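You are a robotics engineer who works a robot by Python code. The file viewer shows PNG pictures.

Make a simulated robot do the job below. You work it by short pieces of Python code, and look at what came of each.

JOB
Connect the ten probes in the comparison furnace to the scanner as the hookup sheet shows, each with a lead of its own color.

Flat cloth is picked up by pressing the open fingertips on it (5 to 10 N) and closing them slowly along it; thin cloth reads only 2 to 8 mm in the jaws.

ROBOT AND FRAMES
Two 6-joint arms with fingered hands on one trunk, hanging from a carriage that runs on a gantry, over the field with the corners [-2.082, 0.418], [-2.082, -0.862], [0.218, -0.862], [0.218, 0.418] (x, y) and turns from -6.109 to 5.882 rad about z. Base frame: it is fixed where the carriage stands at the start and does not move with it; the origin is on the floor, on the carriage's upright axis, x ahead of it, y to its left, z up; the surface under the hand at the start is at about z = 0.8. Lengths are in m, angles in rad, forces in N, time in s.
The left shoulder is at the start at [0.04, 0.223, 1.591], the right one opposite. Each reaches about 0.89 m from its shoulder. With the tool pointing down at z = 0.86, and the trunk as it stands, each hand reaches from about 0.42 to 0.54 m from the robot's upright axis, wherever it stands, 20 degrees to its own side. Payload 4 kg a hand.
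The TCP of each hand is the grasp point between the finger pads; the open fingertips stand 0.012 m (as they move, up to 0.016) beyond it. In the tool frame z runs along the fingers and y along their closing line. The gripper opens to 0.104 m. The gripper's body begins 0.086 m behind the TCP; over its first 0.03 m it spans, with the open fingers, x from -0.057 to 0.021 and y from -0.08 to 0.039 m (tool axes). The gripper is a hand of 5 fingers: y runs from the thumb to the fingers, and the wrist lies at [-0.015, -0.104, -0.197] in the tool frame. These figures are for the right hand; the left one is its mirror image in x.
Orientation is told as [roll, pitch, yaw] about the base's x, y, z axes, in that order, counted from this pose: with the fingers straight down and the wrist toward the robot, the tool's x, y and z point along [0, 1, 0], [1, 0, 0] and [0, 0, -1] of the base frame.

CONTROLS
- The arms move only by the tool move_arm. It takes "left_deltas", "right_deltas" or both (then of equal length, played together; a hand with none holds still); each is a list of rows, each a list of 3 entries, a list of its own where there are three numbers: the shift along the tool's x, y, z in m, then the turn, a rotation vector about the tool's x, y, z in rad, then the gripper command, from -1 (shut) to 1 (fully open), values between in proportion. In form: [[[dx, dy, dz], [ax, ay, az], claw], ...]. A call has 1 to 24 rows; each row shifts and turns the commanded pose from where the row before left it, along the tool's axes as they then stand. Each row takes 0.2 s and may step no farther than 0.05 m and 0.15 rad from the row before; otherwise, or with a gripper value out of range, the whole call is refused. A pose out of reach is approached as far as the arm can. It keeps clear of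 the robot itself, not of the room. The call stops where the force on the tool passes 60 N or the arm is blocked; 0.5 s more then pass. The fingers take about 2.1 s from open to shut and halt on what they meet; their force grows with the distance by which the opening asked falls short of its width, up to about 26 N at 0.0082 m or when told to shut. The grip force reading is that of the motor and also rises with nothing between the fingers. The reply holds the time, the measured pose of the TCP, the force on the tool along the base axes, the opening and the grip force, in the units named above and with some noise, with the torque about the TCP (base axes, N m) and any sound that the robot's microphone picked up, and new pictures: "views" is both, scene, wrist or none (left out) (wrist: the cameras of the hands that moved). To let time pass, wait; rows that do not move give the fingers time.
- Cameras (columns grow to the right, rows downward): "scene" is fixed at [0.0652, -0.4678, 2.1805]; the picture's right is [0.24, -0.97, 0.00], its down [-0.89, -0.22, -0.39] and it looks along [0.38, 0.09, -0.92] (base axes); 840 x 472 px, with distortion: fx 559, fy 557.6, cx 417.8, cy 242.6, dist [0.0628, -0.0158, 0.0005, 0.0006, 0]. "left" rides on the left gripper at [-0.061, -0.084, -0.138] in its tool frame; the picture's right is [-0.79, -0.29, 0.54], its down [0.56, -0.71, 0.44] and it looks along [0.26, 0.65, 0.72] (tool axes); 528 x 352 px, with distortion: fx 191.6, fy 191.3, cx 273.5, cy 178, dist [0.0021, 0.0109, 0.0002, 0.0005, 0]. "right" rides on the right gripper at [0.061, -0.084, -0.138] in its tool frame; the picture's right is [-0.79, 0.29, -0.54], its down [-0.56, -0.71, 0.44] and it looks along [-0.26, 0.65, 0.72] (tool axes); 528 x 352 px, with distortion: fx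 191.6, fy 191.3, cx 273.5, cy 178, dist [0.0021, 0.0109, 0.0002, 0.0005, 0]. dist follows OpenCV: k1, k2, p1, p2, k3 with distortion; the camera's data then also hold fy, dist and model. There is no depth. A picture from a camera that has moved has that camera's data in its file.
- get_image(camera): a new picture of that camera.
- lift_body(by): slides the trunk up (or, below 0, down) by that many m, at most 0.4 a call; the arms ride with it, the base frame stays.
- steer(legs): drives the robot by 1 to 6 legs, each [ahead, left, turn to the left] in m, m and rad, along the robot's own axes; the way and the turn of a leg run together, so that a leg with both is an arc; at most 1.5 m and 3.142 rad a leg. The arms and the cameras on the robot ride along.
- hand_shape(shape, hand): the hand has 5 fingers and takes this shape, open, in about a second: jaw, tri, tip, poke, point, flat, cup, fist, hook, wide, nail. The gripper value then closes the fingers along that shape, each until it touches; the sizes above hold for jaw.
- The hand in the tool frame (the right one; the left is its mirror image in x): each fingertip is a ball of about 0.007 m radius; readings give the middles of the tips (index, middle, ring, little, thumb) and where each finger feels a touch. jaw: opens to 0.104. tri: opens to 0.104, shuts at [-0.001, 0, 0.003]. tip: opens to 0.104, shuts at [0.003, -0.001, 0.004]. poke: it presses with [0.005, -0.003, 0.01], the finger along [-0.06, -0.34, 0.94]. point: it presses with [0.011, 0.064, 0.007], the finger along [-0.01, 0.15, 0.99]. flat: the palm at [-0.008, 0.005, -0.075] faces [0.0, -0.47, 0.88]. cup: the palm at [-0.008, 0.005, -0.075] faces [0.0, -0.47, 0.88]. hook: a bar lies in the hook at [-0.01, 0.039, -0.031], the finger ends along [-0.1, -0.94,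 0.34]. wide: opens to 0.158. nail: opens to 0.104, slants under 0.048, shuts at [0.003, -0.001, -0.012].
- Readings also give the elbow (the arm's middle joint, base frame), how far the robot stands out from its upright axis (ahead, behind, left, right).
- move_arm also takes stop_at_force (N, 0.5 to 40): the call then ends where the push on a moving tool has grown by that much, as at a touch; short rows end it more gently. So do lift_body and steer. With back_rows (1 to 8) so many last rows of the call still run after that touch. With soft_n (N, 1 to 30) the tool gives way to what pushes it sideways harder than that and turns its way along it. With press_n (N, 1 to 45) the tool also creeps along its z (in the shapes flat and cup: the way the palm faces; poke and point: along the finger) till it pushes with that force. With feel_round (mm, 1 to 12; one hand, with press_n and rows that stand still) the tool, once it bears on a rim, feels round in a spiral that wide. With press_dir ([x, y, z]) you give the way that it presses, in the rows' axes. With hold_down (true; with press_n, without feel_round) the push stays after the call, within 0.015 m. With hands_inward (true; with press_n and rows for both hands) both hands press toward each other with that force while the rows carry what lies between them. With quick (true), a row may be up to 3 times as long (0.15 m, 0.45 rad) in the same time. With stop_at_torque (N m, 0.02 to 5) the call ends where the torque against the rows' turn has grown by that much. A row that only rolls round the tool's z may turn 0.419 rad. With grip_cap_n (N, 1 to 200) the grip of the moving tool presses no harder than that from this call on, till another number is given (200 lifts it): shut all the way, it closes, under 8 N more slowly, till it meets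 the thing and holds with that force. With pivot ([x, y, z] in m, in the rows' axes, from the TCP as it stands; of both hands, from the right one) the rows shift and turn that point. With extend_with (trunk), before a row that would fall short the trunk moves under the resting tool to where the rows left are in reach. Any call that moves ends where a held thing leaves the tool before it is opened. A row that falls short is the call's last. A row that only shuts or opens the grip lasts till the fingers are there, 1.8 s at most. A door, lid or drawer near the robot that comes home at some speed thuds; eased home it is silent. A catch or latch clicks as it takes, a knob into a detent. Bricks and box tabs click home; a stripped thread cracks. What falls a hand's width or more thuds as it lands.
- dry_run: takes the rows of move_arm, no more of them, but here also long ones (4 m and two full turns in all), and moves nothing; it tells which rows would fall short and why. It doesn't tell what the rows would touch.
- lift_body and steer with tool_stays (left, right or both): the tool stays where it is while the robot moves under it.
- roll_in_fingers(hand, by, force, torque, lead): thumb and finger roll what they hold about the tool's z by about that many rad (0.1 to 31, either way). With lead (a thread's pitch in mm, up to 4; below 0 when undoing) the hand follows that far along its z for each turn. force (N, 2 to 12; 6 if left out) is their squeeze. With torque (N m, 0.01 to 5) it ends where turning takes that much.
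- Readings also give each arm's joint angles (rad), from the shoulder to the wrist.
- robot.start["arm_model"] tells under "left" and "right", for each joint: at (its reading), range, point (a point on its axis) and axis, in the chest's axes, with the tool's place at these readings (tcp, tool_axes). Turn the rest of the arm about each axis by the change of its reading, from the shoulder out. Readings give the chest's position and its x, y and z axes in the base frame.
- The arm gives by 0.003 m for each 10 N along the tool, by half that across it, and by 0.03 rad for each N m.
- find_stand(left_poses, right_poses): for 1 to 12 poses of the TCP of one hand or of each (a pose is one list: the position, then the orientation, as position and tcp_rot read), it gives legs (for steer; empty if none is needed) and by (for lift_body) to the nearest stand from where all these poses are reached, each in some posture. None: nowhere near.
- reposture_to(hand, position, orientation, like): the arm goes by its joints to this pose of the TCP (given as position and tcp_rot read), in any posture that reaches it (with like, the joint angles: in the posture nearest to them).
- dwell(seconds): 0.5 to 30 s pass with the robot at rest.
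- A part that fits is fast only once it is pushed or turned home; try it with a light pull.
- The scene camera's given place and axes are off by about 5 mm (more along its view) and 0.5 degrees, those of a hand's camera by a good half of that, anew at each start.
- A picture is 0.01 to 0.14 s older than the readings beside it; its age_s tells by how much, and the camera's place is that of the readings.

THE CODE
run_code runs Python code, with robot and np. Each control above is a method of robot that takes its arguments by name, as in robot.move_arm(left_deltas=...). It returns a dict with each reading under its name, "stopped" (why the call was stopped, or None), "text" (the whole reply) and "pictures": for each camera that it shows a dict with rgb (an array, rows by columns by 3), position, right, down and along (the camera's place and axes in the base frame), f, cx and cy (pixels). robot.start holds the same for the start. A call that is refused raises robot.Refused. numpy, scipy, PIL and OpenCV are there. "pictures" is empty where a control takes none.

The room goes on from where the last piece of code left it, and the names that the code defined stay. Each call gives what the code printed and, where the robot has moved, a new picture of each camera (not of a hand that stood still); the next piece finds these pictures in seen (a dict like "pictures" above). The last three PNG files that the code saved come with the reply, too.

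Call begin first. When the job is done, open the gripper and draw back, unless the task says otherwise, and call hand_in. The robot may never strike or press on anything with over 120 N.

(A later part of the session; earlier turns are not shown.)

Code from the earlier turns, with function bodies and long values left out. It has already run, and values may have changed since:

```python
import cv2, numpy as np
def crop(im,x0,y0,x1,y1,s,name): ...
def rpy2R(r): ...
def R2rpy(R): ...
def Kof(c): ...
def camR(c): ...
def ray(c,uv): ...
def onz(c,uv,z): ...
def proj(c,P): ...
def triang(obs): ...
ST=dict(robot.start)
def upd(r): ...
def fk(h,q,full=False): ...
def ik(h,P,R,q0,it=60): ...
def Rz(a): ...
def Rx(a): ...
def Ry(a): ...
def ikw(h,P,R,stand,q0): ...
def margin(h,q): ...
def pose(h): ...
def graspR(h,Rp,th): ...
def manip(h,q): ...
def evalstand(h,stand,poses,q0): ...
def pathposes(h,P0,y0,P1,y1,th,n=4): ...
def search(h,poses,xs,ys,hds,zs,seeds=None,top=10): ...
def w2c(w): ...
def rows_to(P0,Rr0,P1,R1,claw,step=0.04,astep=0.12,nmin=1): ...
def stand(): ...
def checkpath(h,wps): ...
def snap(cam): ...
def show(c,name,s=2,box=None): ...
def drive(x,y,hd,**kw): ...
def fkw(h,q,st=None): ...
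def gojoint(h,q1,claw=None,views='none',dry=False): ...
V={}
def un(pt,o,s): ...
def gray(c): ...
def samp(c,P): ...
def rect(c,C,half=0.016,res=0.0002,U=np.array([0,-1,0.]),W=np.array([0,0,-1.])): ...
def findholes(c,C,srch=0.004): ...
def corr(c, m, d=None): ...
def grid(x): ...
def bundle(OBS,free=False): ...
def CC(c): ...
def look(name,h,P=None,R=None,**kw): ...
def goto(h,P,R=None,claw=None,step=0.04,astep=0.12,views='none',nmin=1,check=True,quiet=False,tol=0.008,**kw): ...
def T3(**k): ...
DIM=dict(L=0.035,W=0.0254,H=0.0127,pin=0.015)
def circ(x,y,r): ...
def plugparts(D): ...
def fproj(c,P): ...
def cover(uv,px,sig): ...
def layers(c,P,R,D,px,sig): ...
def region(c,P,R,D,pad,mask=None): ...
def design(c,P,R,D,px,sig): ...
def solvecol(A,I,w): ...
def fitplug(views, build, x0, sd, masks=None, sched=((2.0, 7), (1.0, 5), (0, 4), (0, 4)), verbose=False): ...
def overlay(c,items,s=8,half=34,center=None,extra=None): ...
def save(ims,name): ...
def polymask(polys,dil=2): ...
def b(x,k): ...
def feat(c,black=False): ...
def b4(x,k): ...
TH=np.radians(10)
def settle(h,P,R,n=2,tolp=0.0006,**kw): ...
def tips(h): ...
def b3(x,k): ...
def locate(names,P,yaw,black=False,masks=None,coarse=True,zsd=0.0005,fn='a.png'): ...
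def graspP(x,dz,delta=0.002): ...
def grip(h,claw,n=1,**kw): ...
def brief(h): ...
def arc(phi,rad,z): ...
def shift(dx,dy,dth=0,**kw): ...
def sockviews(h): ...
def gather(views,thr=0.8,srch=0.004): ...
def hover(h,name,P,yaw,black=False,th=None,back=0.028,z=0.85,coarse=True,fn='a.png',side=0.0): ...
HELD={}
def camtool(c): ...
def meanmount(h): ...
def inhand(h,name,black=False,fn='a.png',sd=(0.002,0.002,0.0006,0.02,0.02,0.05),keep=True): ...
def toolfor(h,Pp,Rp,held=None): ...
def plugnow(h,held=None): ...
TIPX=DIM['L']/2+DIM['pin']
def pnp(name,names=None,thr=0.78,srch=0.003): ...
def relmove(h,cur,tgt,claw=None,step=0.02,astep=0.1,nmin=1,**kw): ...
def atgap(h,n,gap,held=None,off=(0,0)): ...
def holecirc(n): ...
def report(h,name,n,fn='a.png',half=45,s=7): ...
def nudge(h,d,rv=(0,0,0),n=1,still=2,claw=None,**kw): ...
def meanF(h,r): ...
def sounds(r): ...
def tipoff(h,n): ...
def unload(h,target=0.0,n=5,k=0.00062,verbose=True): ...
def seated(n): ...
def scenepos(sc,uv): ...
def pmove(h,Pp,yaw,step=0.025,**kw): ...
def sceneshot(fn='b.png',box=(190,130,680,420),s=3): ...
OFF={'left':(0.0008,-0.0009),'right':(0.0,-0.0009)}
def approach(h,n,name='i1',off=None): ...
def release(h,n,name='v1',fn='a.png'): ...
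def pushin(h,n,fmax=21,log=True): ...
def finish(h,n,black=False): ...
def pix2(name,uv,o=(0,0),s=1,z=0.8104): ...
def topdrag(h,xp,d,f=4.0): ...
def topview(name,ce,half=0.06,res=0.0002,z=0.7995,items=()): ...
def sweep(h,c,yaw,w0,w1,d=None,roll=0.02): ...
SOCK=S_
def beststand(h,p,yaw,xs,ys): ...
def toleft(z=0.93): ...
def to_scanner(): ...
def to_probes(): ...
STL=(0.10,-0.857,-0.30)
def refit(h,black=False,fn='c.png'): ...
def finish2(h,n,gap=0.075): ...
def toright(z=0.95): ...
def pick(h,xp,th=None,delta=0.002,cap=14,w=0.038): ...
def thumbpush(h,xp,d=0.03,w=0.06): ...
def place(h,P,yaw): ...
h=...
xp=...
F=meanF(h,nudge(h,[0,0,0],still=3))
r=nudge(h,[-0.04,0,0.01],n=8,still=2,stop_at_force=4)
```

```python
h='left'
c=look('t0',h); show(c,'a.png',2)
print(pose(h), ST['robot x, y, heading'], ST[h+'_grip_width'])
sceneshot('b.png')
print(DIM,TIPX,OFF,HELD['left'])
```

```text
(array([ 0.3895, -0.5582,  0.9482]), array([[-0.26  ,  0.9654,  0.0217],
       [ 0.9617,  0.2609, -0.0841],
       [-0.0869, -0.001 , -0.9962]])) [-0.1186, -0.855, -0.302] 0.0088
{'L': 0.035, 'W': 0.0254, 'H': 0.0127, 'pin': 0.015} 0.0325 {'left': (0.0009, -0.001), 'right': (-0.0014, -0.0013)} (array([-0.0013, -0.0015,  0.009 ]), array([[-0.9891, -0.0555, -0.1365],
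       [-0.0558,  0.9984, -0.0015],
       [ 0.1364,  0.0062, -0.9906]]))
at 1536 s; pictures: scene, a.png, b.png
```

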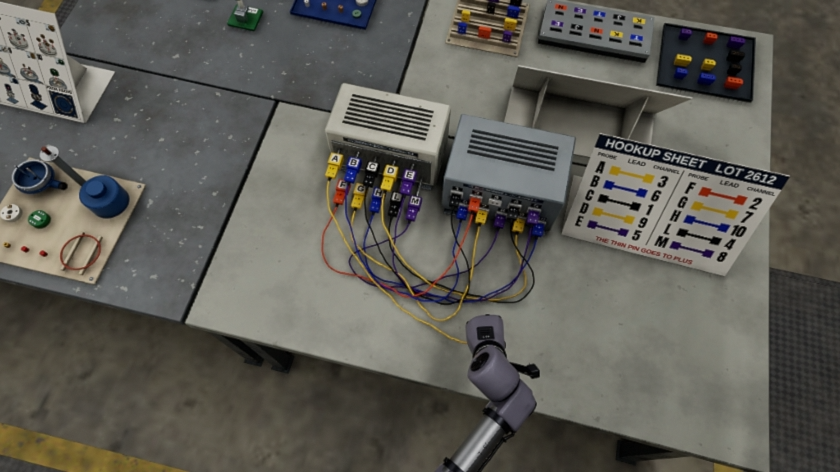

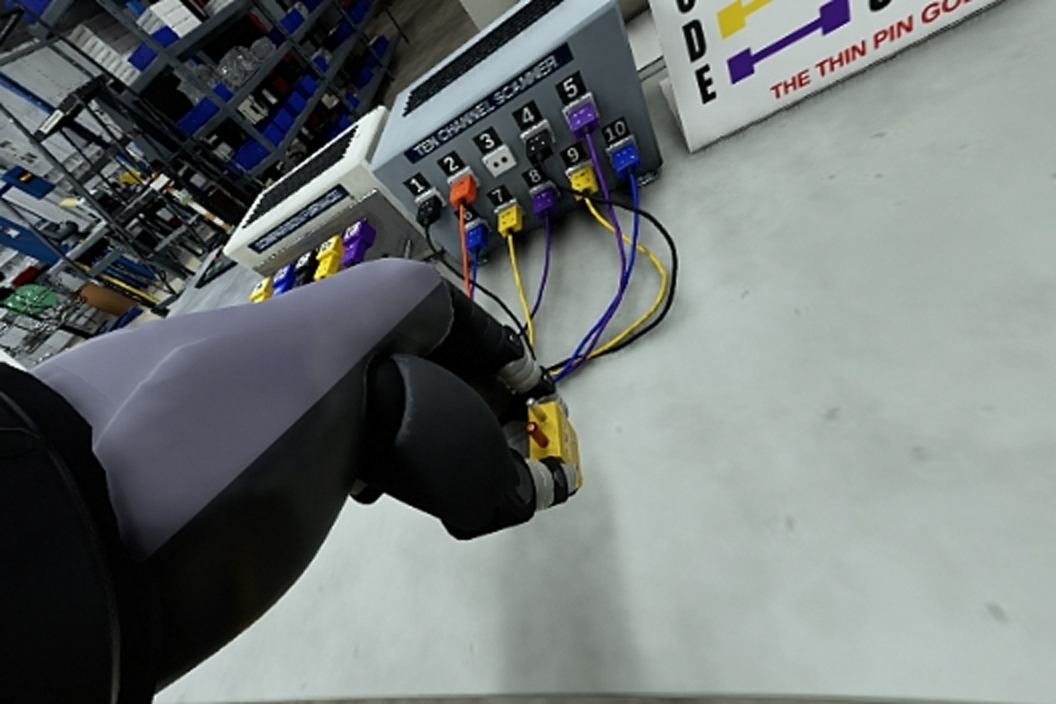

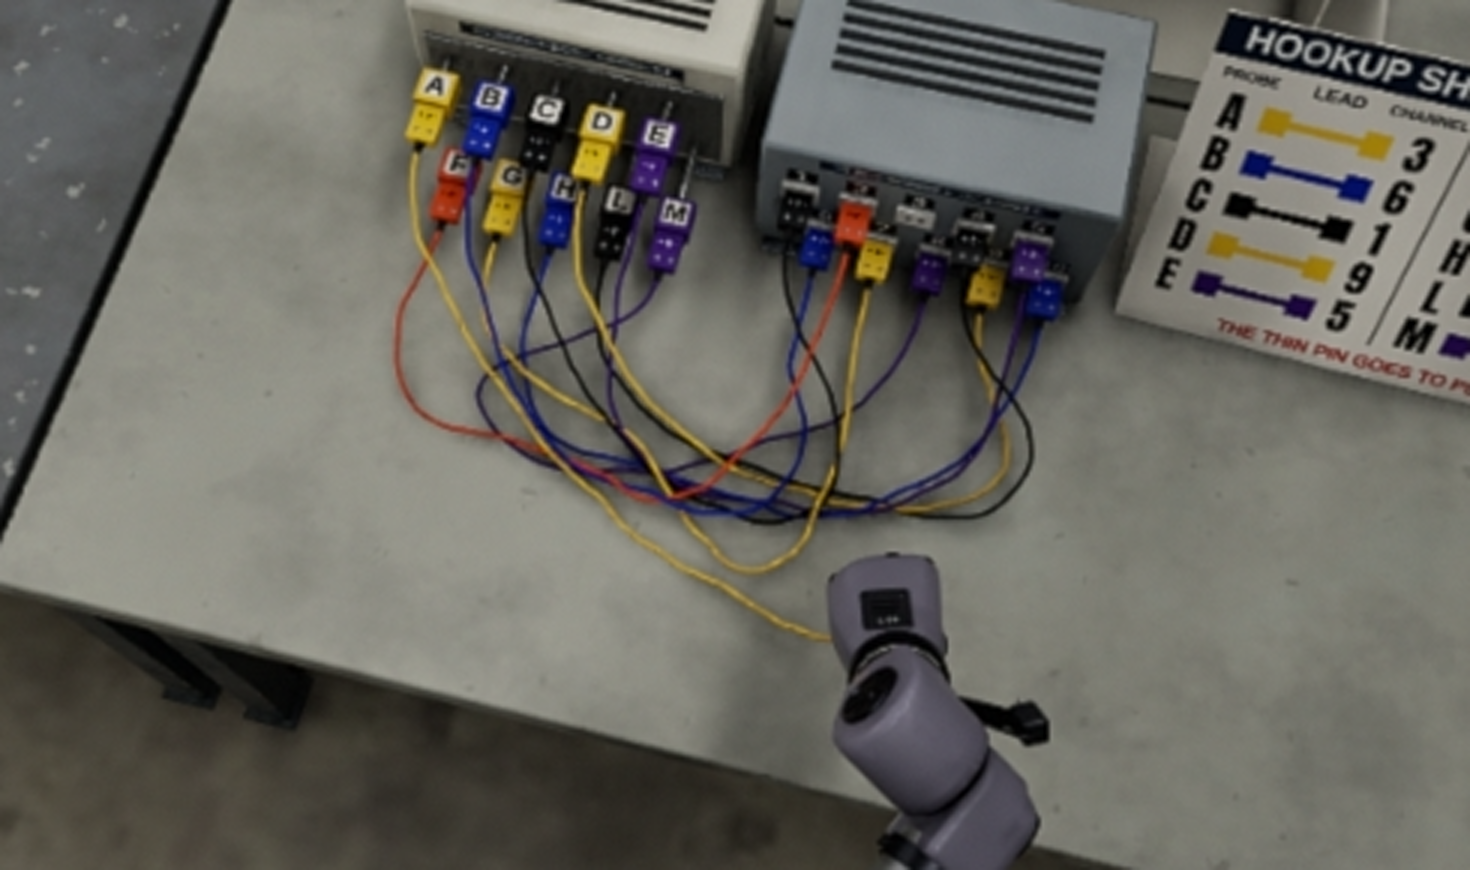

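```python
Rt1=graspR(h,Rz(-1.6),np.radians(-48))
print(checkpath(h,[(np.array([0.40,-0.57,0.88]),Rt1),(np.array([0.395,-0.58,0.815]),Rt1)]))
goto(h,np.array([0.40,-0.57,0.90]),Rt1,step=0.012,astep=0.06)
c=look('t1',h,np.array([0.398,-0.575,0.87]),Rt1,step=0.008); show(c,'a.png',2); show(c,'c.png',8,(220,160,330,270))
brief(h)
sceneshot('b.png')
```

```text
(array([0.421, 0.085, 0.   ]), array([-0.0113,  0.0199,  0.    ,  1.0258, -1.2443, -0.8686,  0.7839]))
left pos [0.3979, -0.5757, 0.8703] rot [0.842, -0.001, -0.032] F [0.1, 0.1, -0.7] T [0.0, -0.01, 0.0] w 0.0089 gf 16.1
  tips [[-0.0073, 0.0136, 0.0053], [0.0101, 0.0014, -0.0003], [-0.0001, -0.0163, 0.0031]] ['left_mean force: [0.09, 0.09, -0.36]', 'left_touch: [[-0.0057, 0.0098, 0.0047], -, -, -, [0.0, -0.0144, 0.0032]]']
at 1542 s; pictures: scene, left, a.png, c.png, b.png
```

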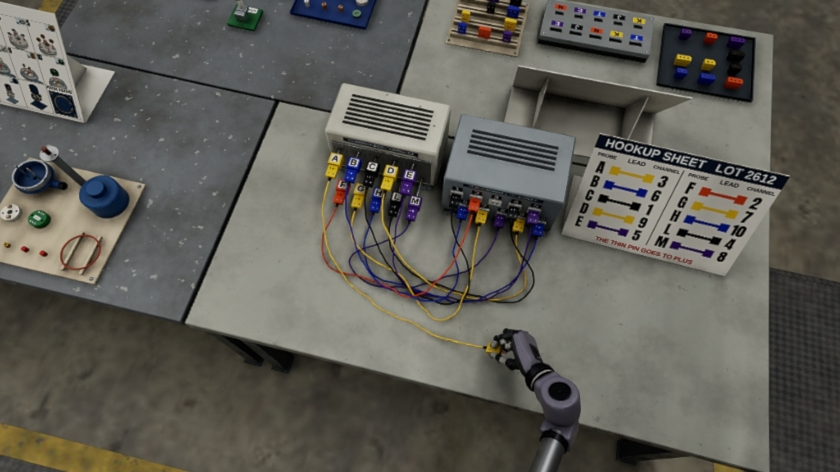

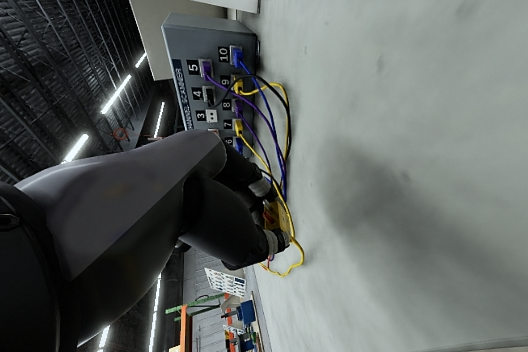

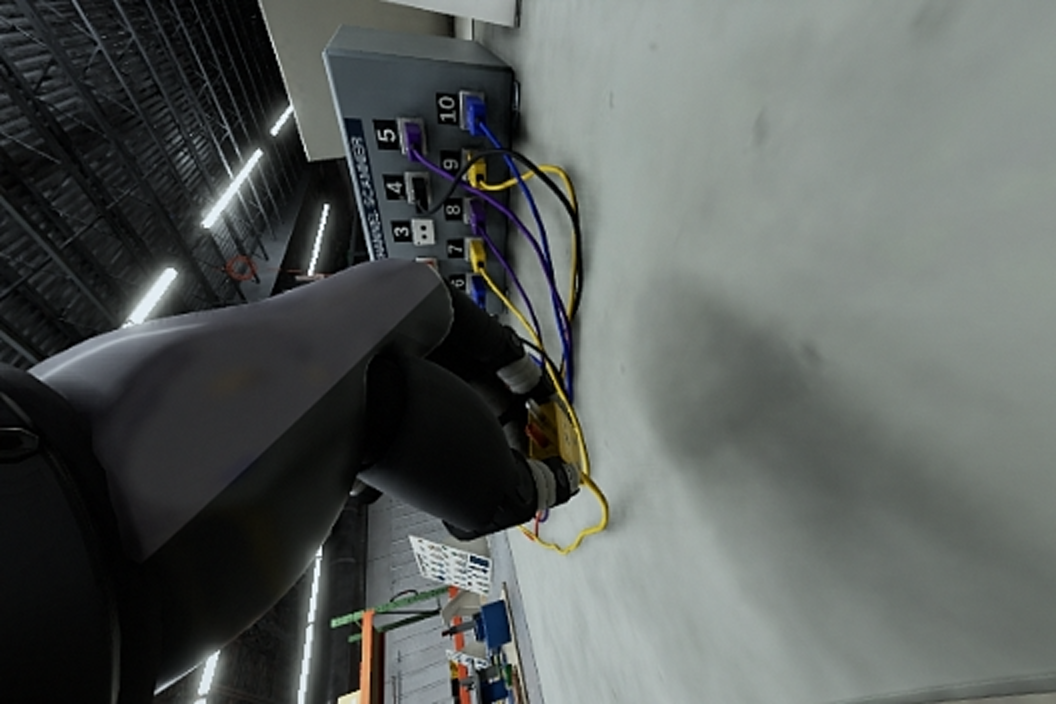

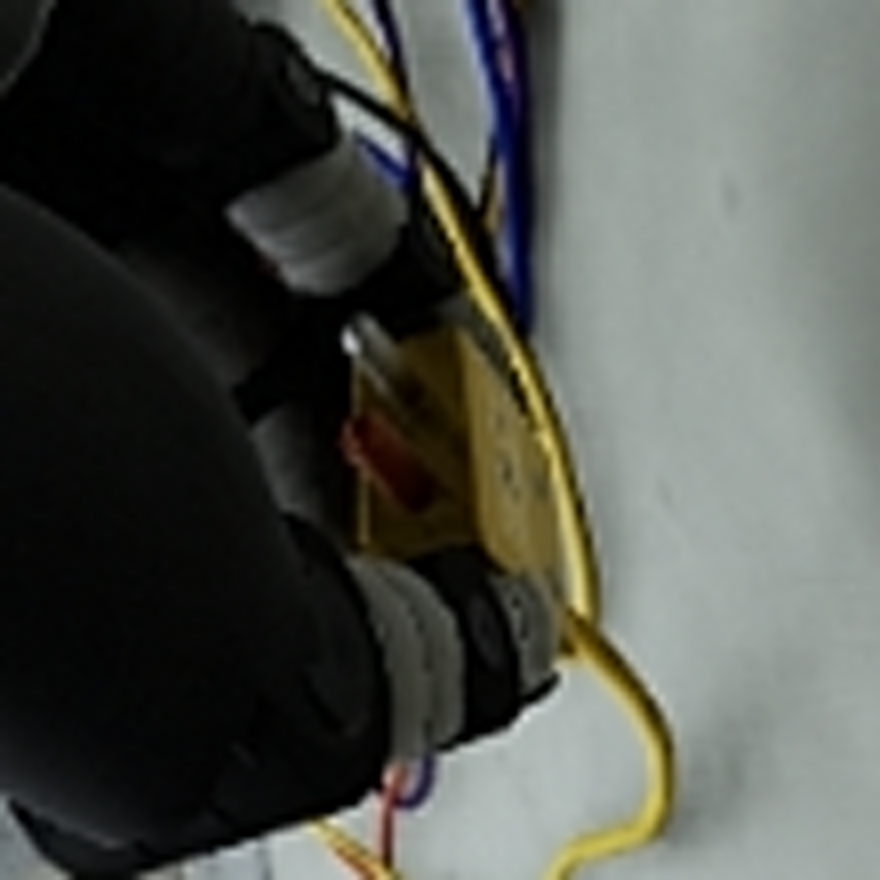

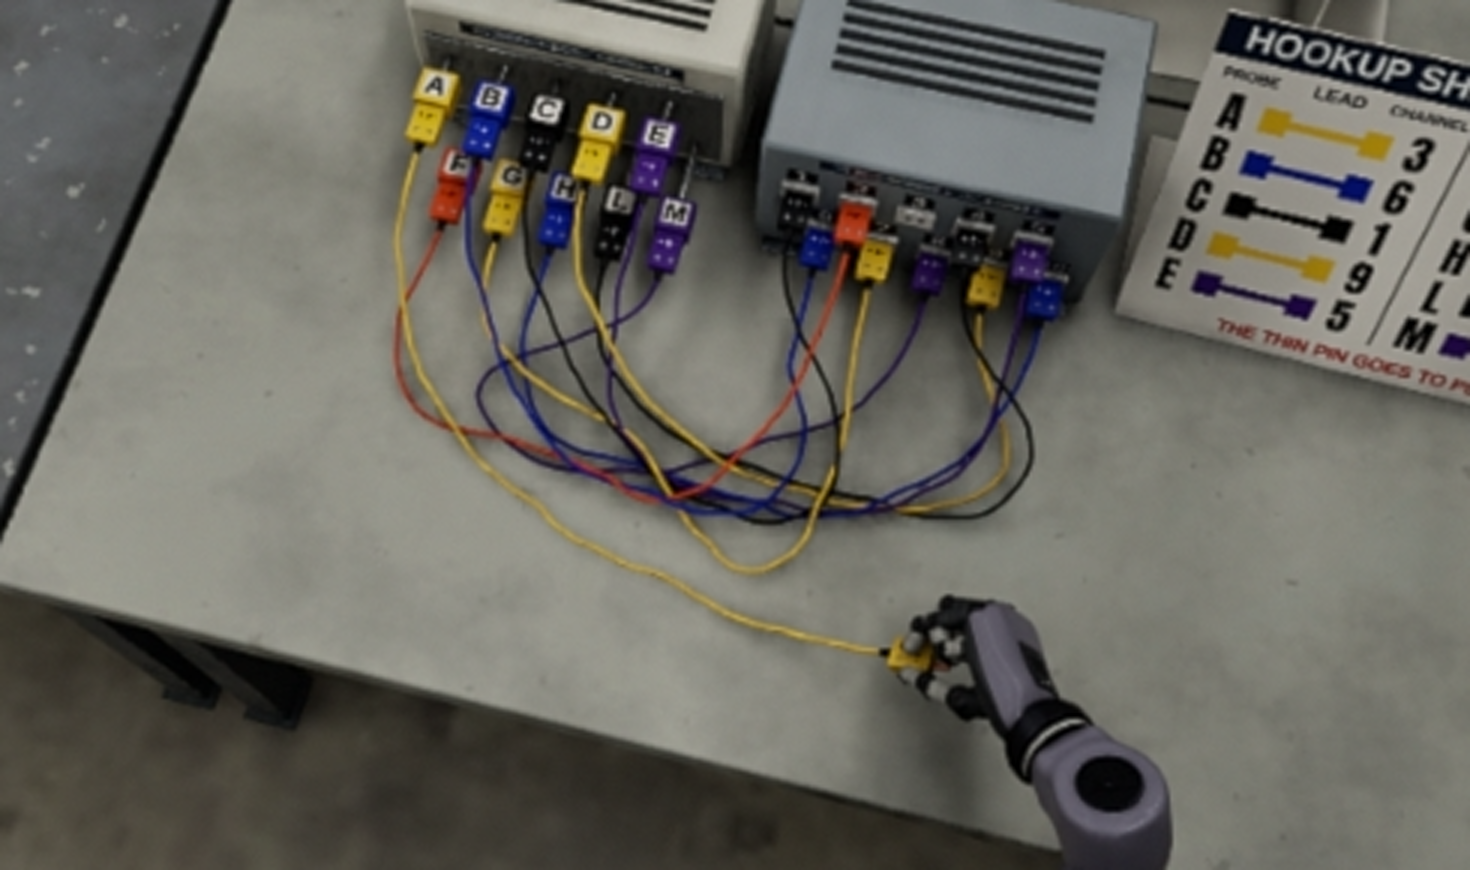

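```python
goto(h,np.array([0.398,-0.575,0.845]),Rt1,step=0.004,stop_at_force=2)
r=goto(h,np.array([0.398,-0.575,0.812]),Rt1,step=0.0015,stop_at_force=1.5,quiet=True)
print(r['stopped']); brief(h)
c=look('t1',h); show(c,'a.png',2); show(c,'c.png',8,(220,160,330,270))
sceneshot('b.png',(440,300,560,400),8);
```

```text
stopped in row 21 (left hand): the force on the tool changed by as much as was asked; the commanded pose now lies on the row's line, as far along as the tool got
left pos [0.4005, -0.5774, 0.8188] rot [0.834, -0.003, -0.025] F [0.4, 1.5, 0.8] T [0.02, 0.0, -0.01] w 0.0088 gf 16.0
  tips [[-0.0073, 0.0136, 0.0053], [0.0101, 0.0014, -0.0003], [0.0015, -0.0159, 0.0033]] ['left_touch: [[-0.0066, 0.0099, 0.0052], [0.0062, -0.0015, 0.0078], -, -, [0.0013, -0.0145, 0.0026]]']
at 1549 s; pictures: scene, left, a.png, c.png, b.png
```

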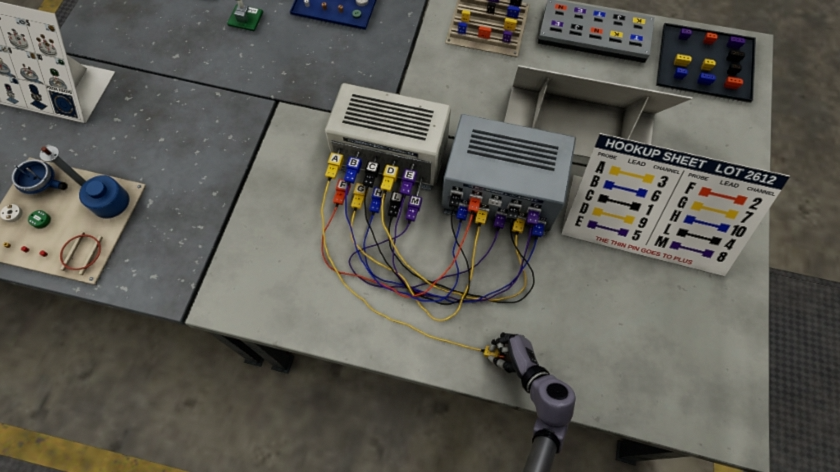

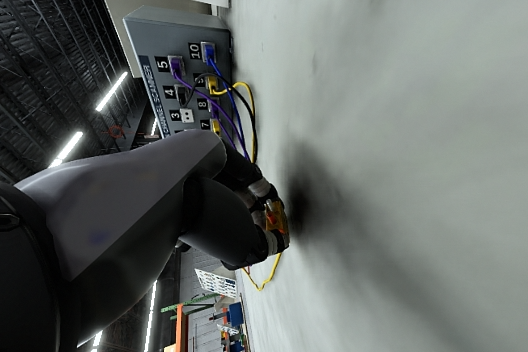

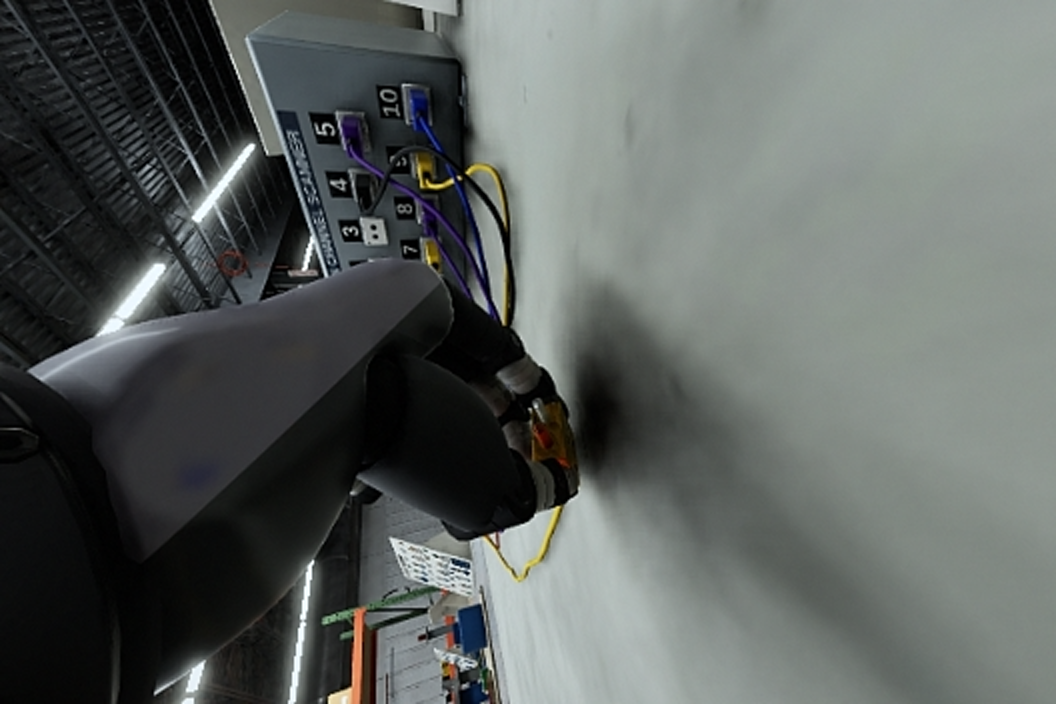

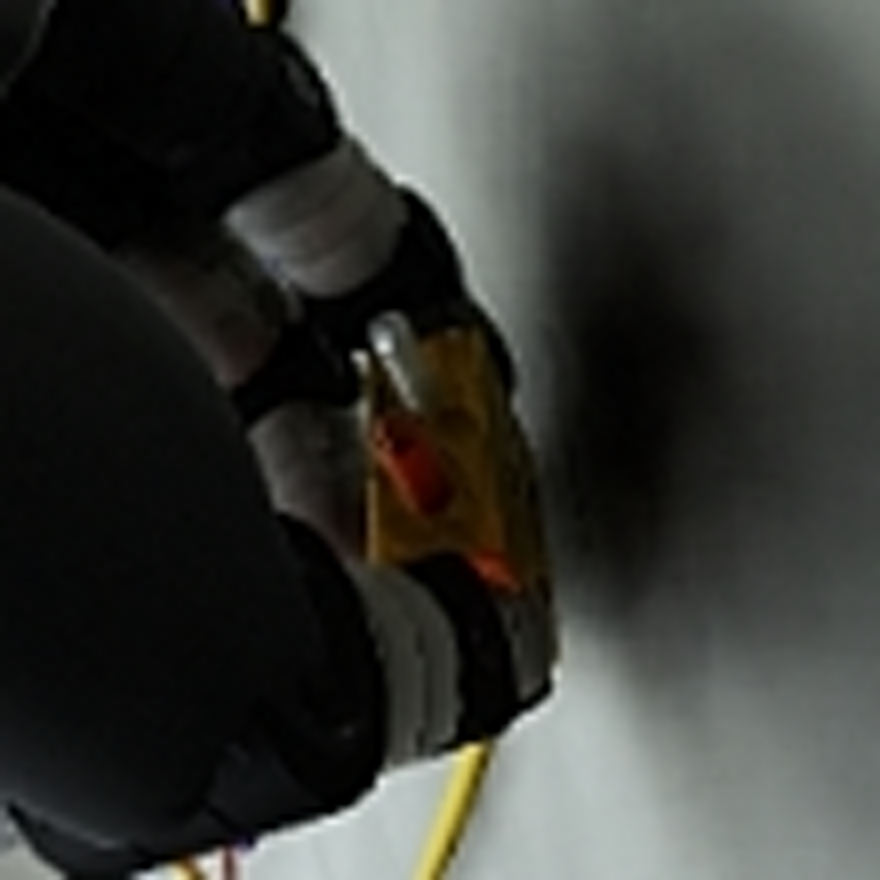

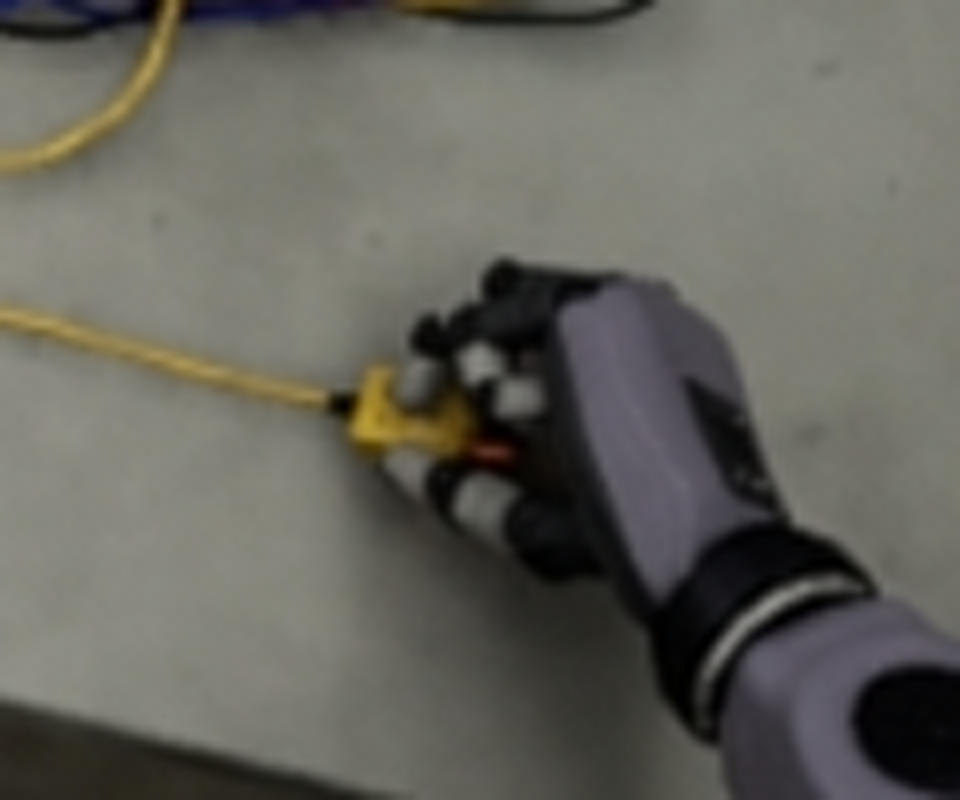

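```python
r=grip(h,w2c(0.036),3); print(sounds(r)); brief(h)
c=look('t1',h); show(c,'c.png',8,(220,160,330,270))
P,R=pose(h)
r=goto(h,P+[0,0,0.04],R,step=0.005,stop_at_force=3); print(sounds(r))
c=look('t1',h); show(c,'a.png',2)
sc=sceneshot('b.png',(440,300,560,400),8);
```

```text
[]
left pos [0.4005, -0.5774, 0.8187] rot [0.834, -0.003, -0.025] F [-0.5, -0.7, 0.6] T [0.04, -0.03, 0.0] w 0.0364 gf 0.0
  tips [[-0.0084, 0.0253, 0.0045], [0.0102, 0.0254, 0.0035], [0.0003, -0.0258, 0.003]] ['left_mean force: [0.07, -0.01, -0.09]']
[]
at 1554 s; pictures: scene, left, c.png, a.png, b.png
```

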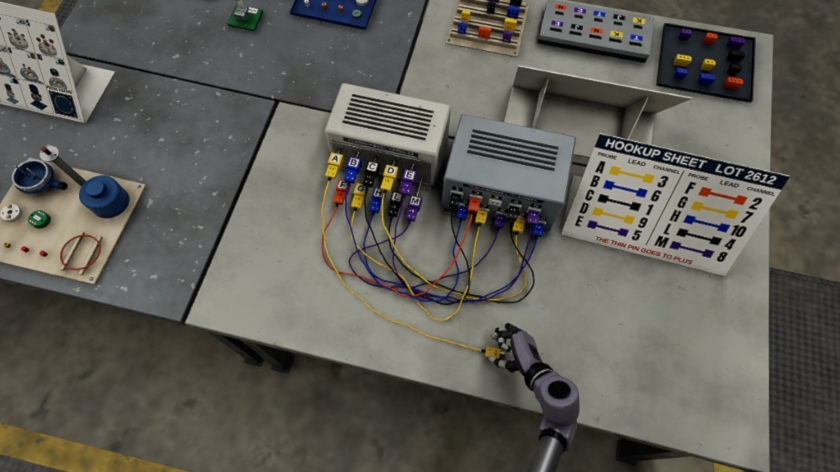

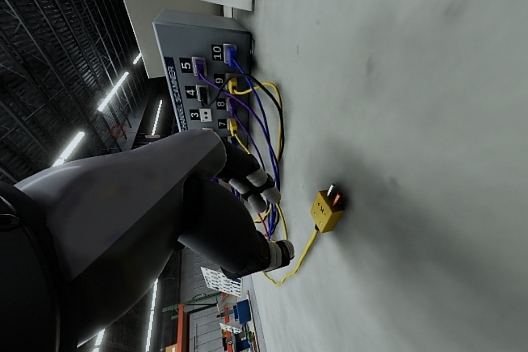

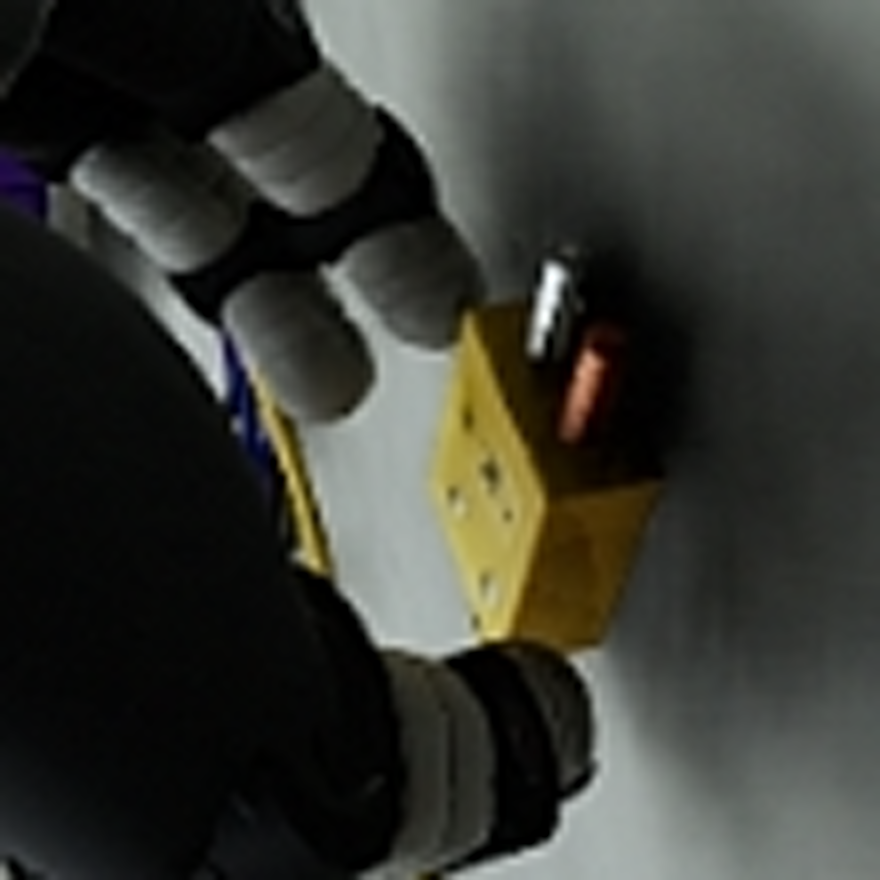

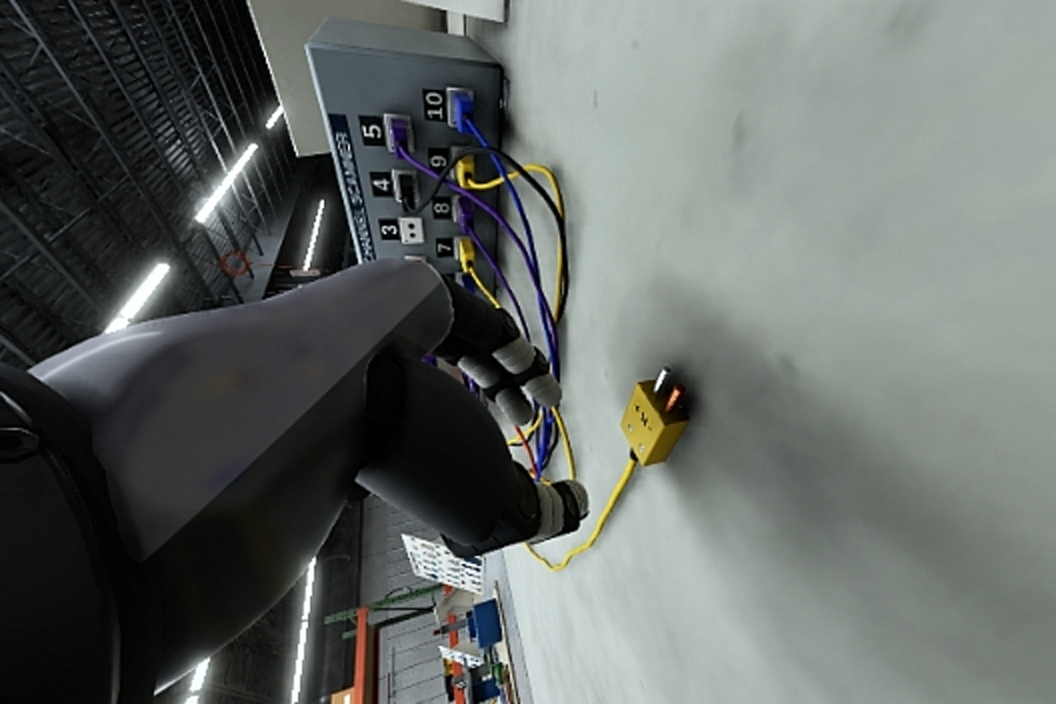

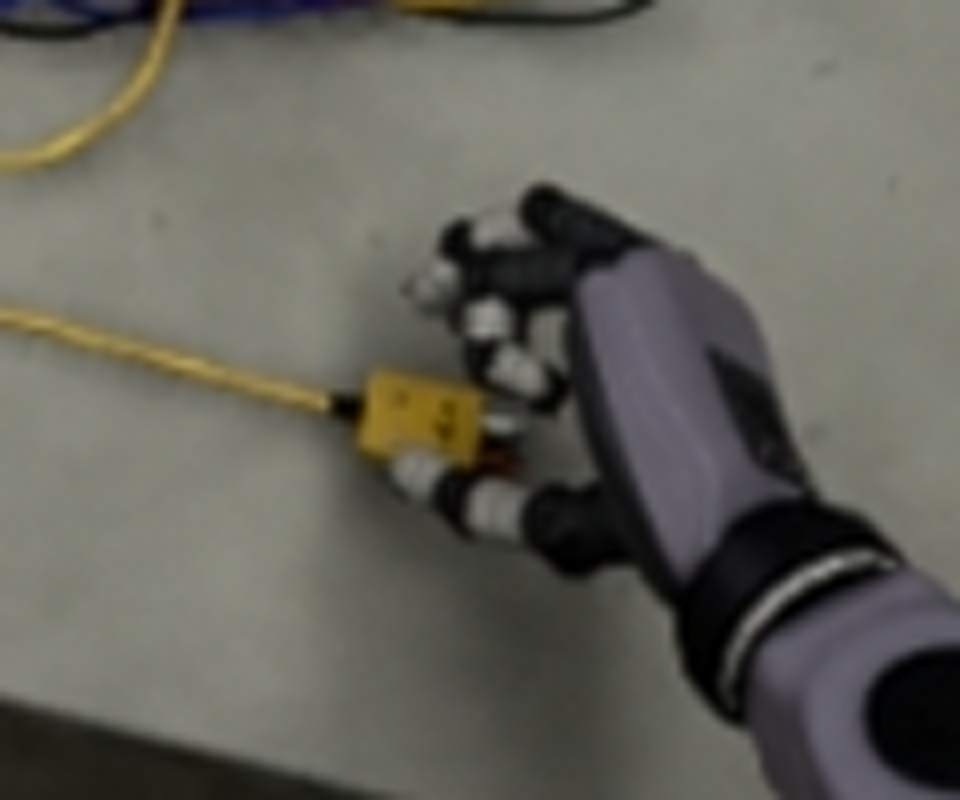

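```python
goto(h,np.array([0.40,-0.565,0.88]),graspR(h,Rz(-1.55),TH),step=0.012,astep=0.07)
xp=hover(h,'h2',[0.399,-0.578],-1.58)
show(V['h2'],'b.png',2)
```

```text
plug [ 0.3995 -0.5744  0.8045 -1.556 ] rms 5.2
at 1559 s; pictures: scene, left, a.png, b.png
```

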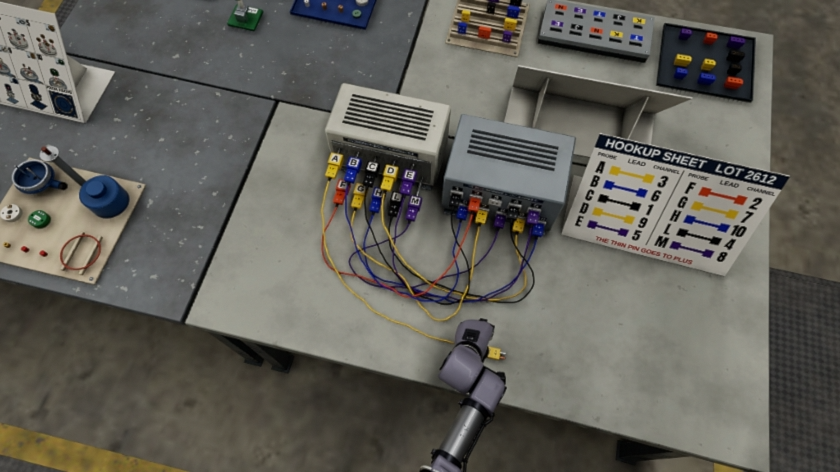

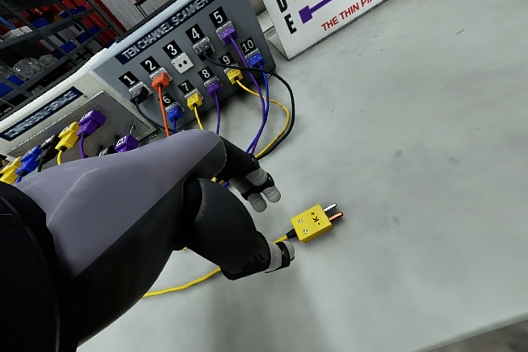

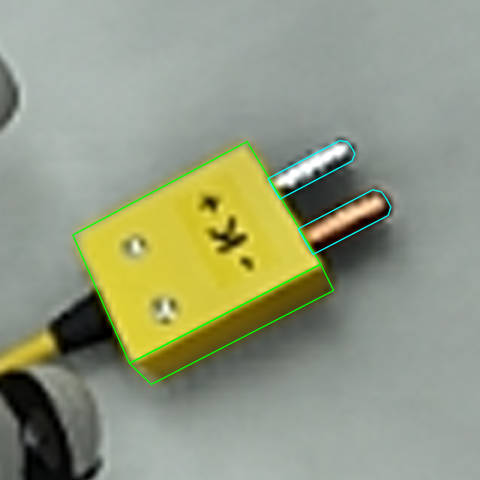

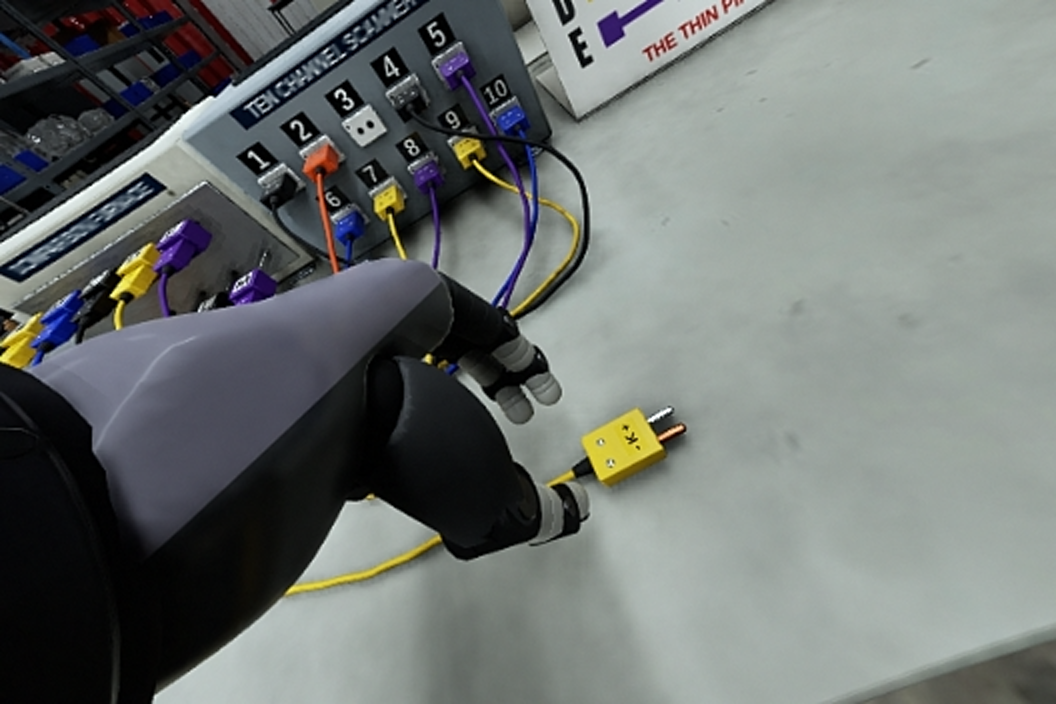

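```python
pick(h,xp)
H0=HELD[h]
pmove(h,[0.40,-0.57,0.87],-1.5)
brief(h)
refit(h)
show(V['i0'],'a.png',8,(230,160,340,270))
print(HELD[h])
```

```text
touch z 0.8133 ['left_touch: [-, [0.0143, 0.0233, 0.0119], -, -, -]']
left pos [0.4007, -0.571, 0.8136] rot [-0.117, 0.001, 0.013] F [-0.4, 0.5, 0.0] T [-0.01, -0.01, 0.03] w 0.0216 gf 13.5
  tips [[-0.0067, 0.0174, 0.0036], [0.0097, 0.0168, 0.0025], [0.0007, -0.0183, 0.0031]] ['left_mean force: [0.08, 0.13, 0.74]', 'left_touch: [[-0.0074, 0.0135, 0.0045], [0.0105, 0.0133, 0.0042], -, -, [-0.0002, -0.0127, 0.0027]]']
left pos [0.4015, -0.5657, 0.8787] rot [-0.117, -0.001, 0.078] F [-0.6, -0.3, 0.5] T [0.0, 0.0, 0.02] w 0.021 gf 14.7
  tips [[-0.0067, 0.0174, 0.0036], [0.0099, 0.0178, 0.0037], [0.0007, -0.0183, 0.0031]] ['left_touch: [[-0.0071, 0.0131, 0.004], [0.0099, 0.0131, 0.0023], -, -, [-0.0005, -0.0129, 0.003]]']
inhand d(mm,mrad) [-0.5  2.3  0.  -2.8  7.5 -2.2] sd [ 0.2  0.3  0.6 18.1 16.  11.1] rms 4.2
(array([-0.0018,  0.0011,  0.0092]), array([[-0.9923, -0.0002, -0.1242],
       [-0.0005,  1.    ,  0.0018],
       [ 0.1242,  0.0019, -0.9923]]))
at 1573 s; pictures: scene, left, c.png, a.png
```

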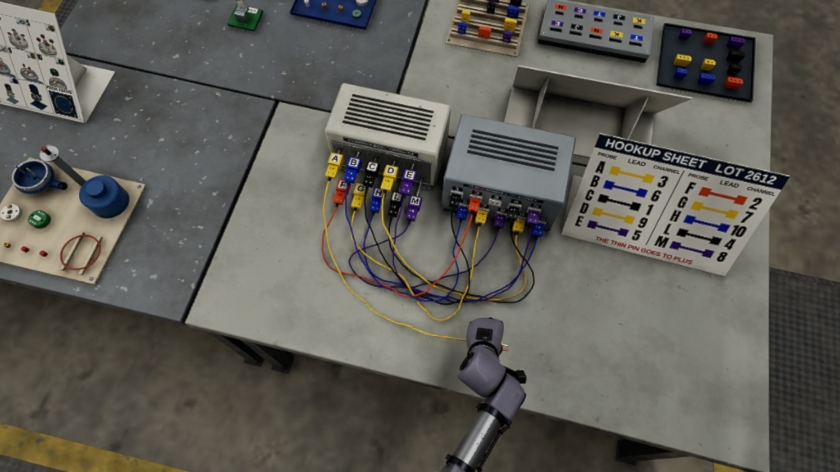

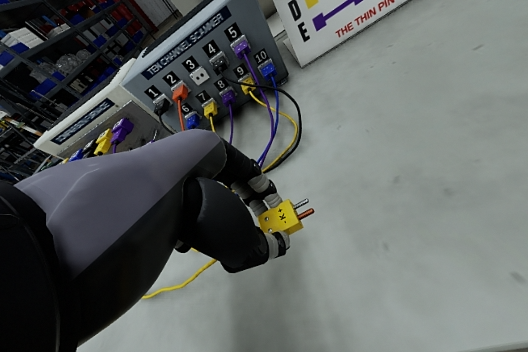

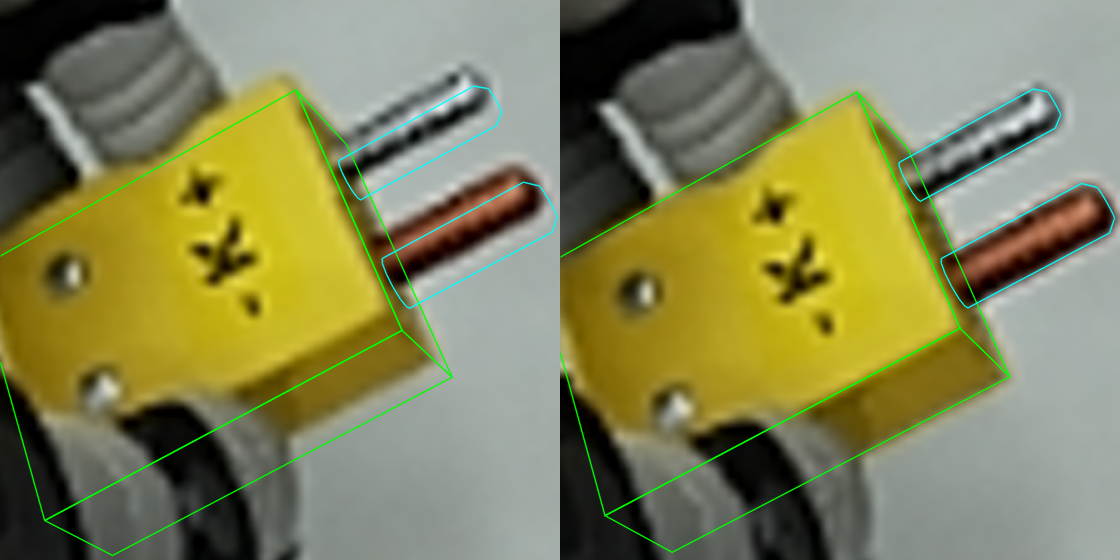

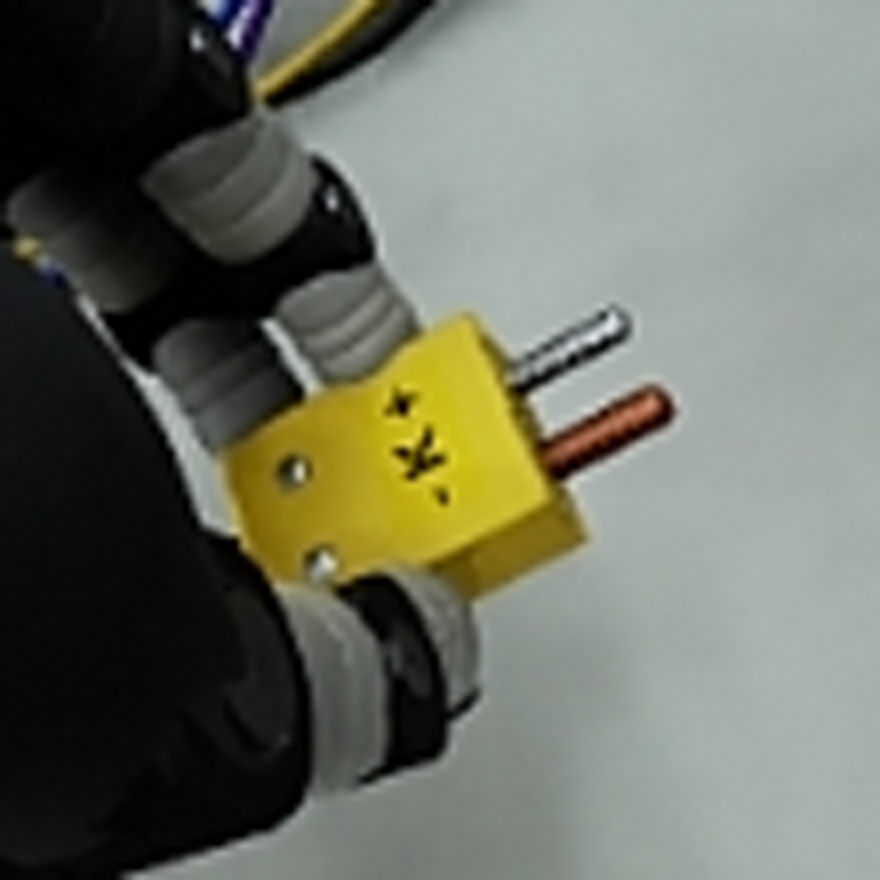

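```python
pmove(h,[0.41,-0.50,0.93],-0.8)
print(drive(*STL)); print(pose(h)[0])
pmove(h,[0.64,-0.50,0.925],0)
pmove(h,SOCK['3']+[-TIPX-0.075,0,0],0,step=0.015)
brief(h)
H1=HELD[h]
look('i1',h); HN=inhand(h,'i1',False,fn='c.png'); print(HN)
report(h,'i1','3','a.png')
show(V['i1'],'b.png',2)
```

```text
[0.1015, -0.8543, -0.305]
[ 0.6267 -0.5045  0.9398]
left pos [0.6436, -0.4996, 0.9156] rot [-0.13, -0.005, 1.562] F [-0.4, -0.5, -0.1] T [-0.01, -0.01, 0.01] w 0.0208 gf 14.0
  tips [[-0.0067, 0.0161, 0.0044], [0.0099, 0.0167, 0.0031], [0.0002, -0.0196, 0.0031]] ['left_touch: [[-0.0071, 0.0122, 0.0042], [0.0101, 0.0121, 0.0039], -, -, [0.0002, -0.0129, 0.0038]]']
inhand d(mm,mrad) [  0.5  -0.7  -0.    6.6   5.4 -10. ] sd [ 0.2  0.3  0.6 18.1 16.1 11.2] rms 5.7
(array([-0.0023,  0.0003,  0.0093]), array([[-0.9915, -0.011 , -0.1295],
       [-0.0104,  0.9999, -0.0047],
       [ 0.1296, -0.0034, -0.9916]]))
pnp ['3'] [ 0.3 -1.  -0.2 -0.6 -0.2 -0.4] res 0.04
tip-socket mm [-75.3  -0.5   1.9] rot mrad [  3.  -4. -10.] reading-pnp [0.2 1.1 0.8]
at 1579 s; pictures: scene, right, left, c.png, a.png, b.png
```

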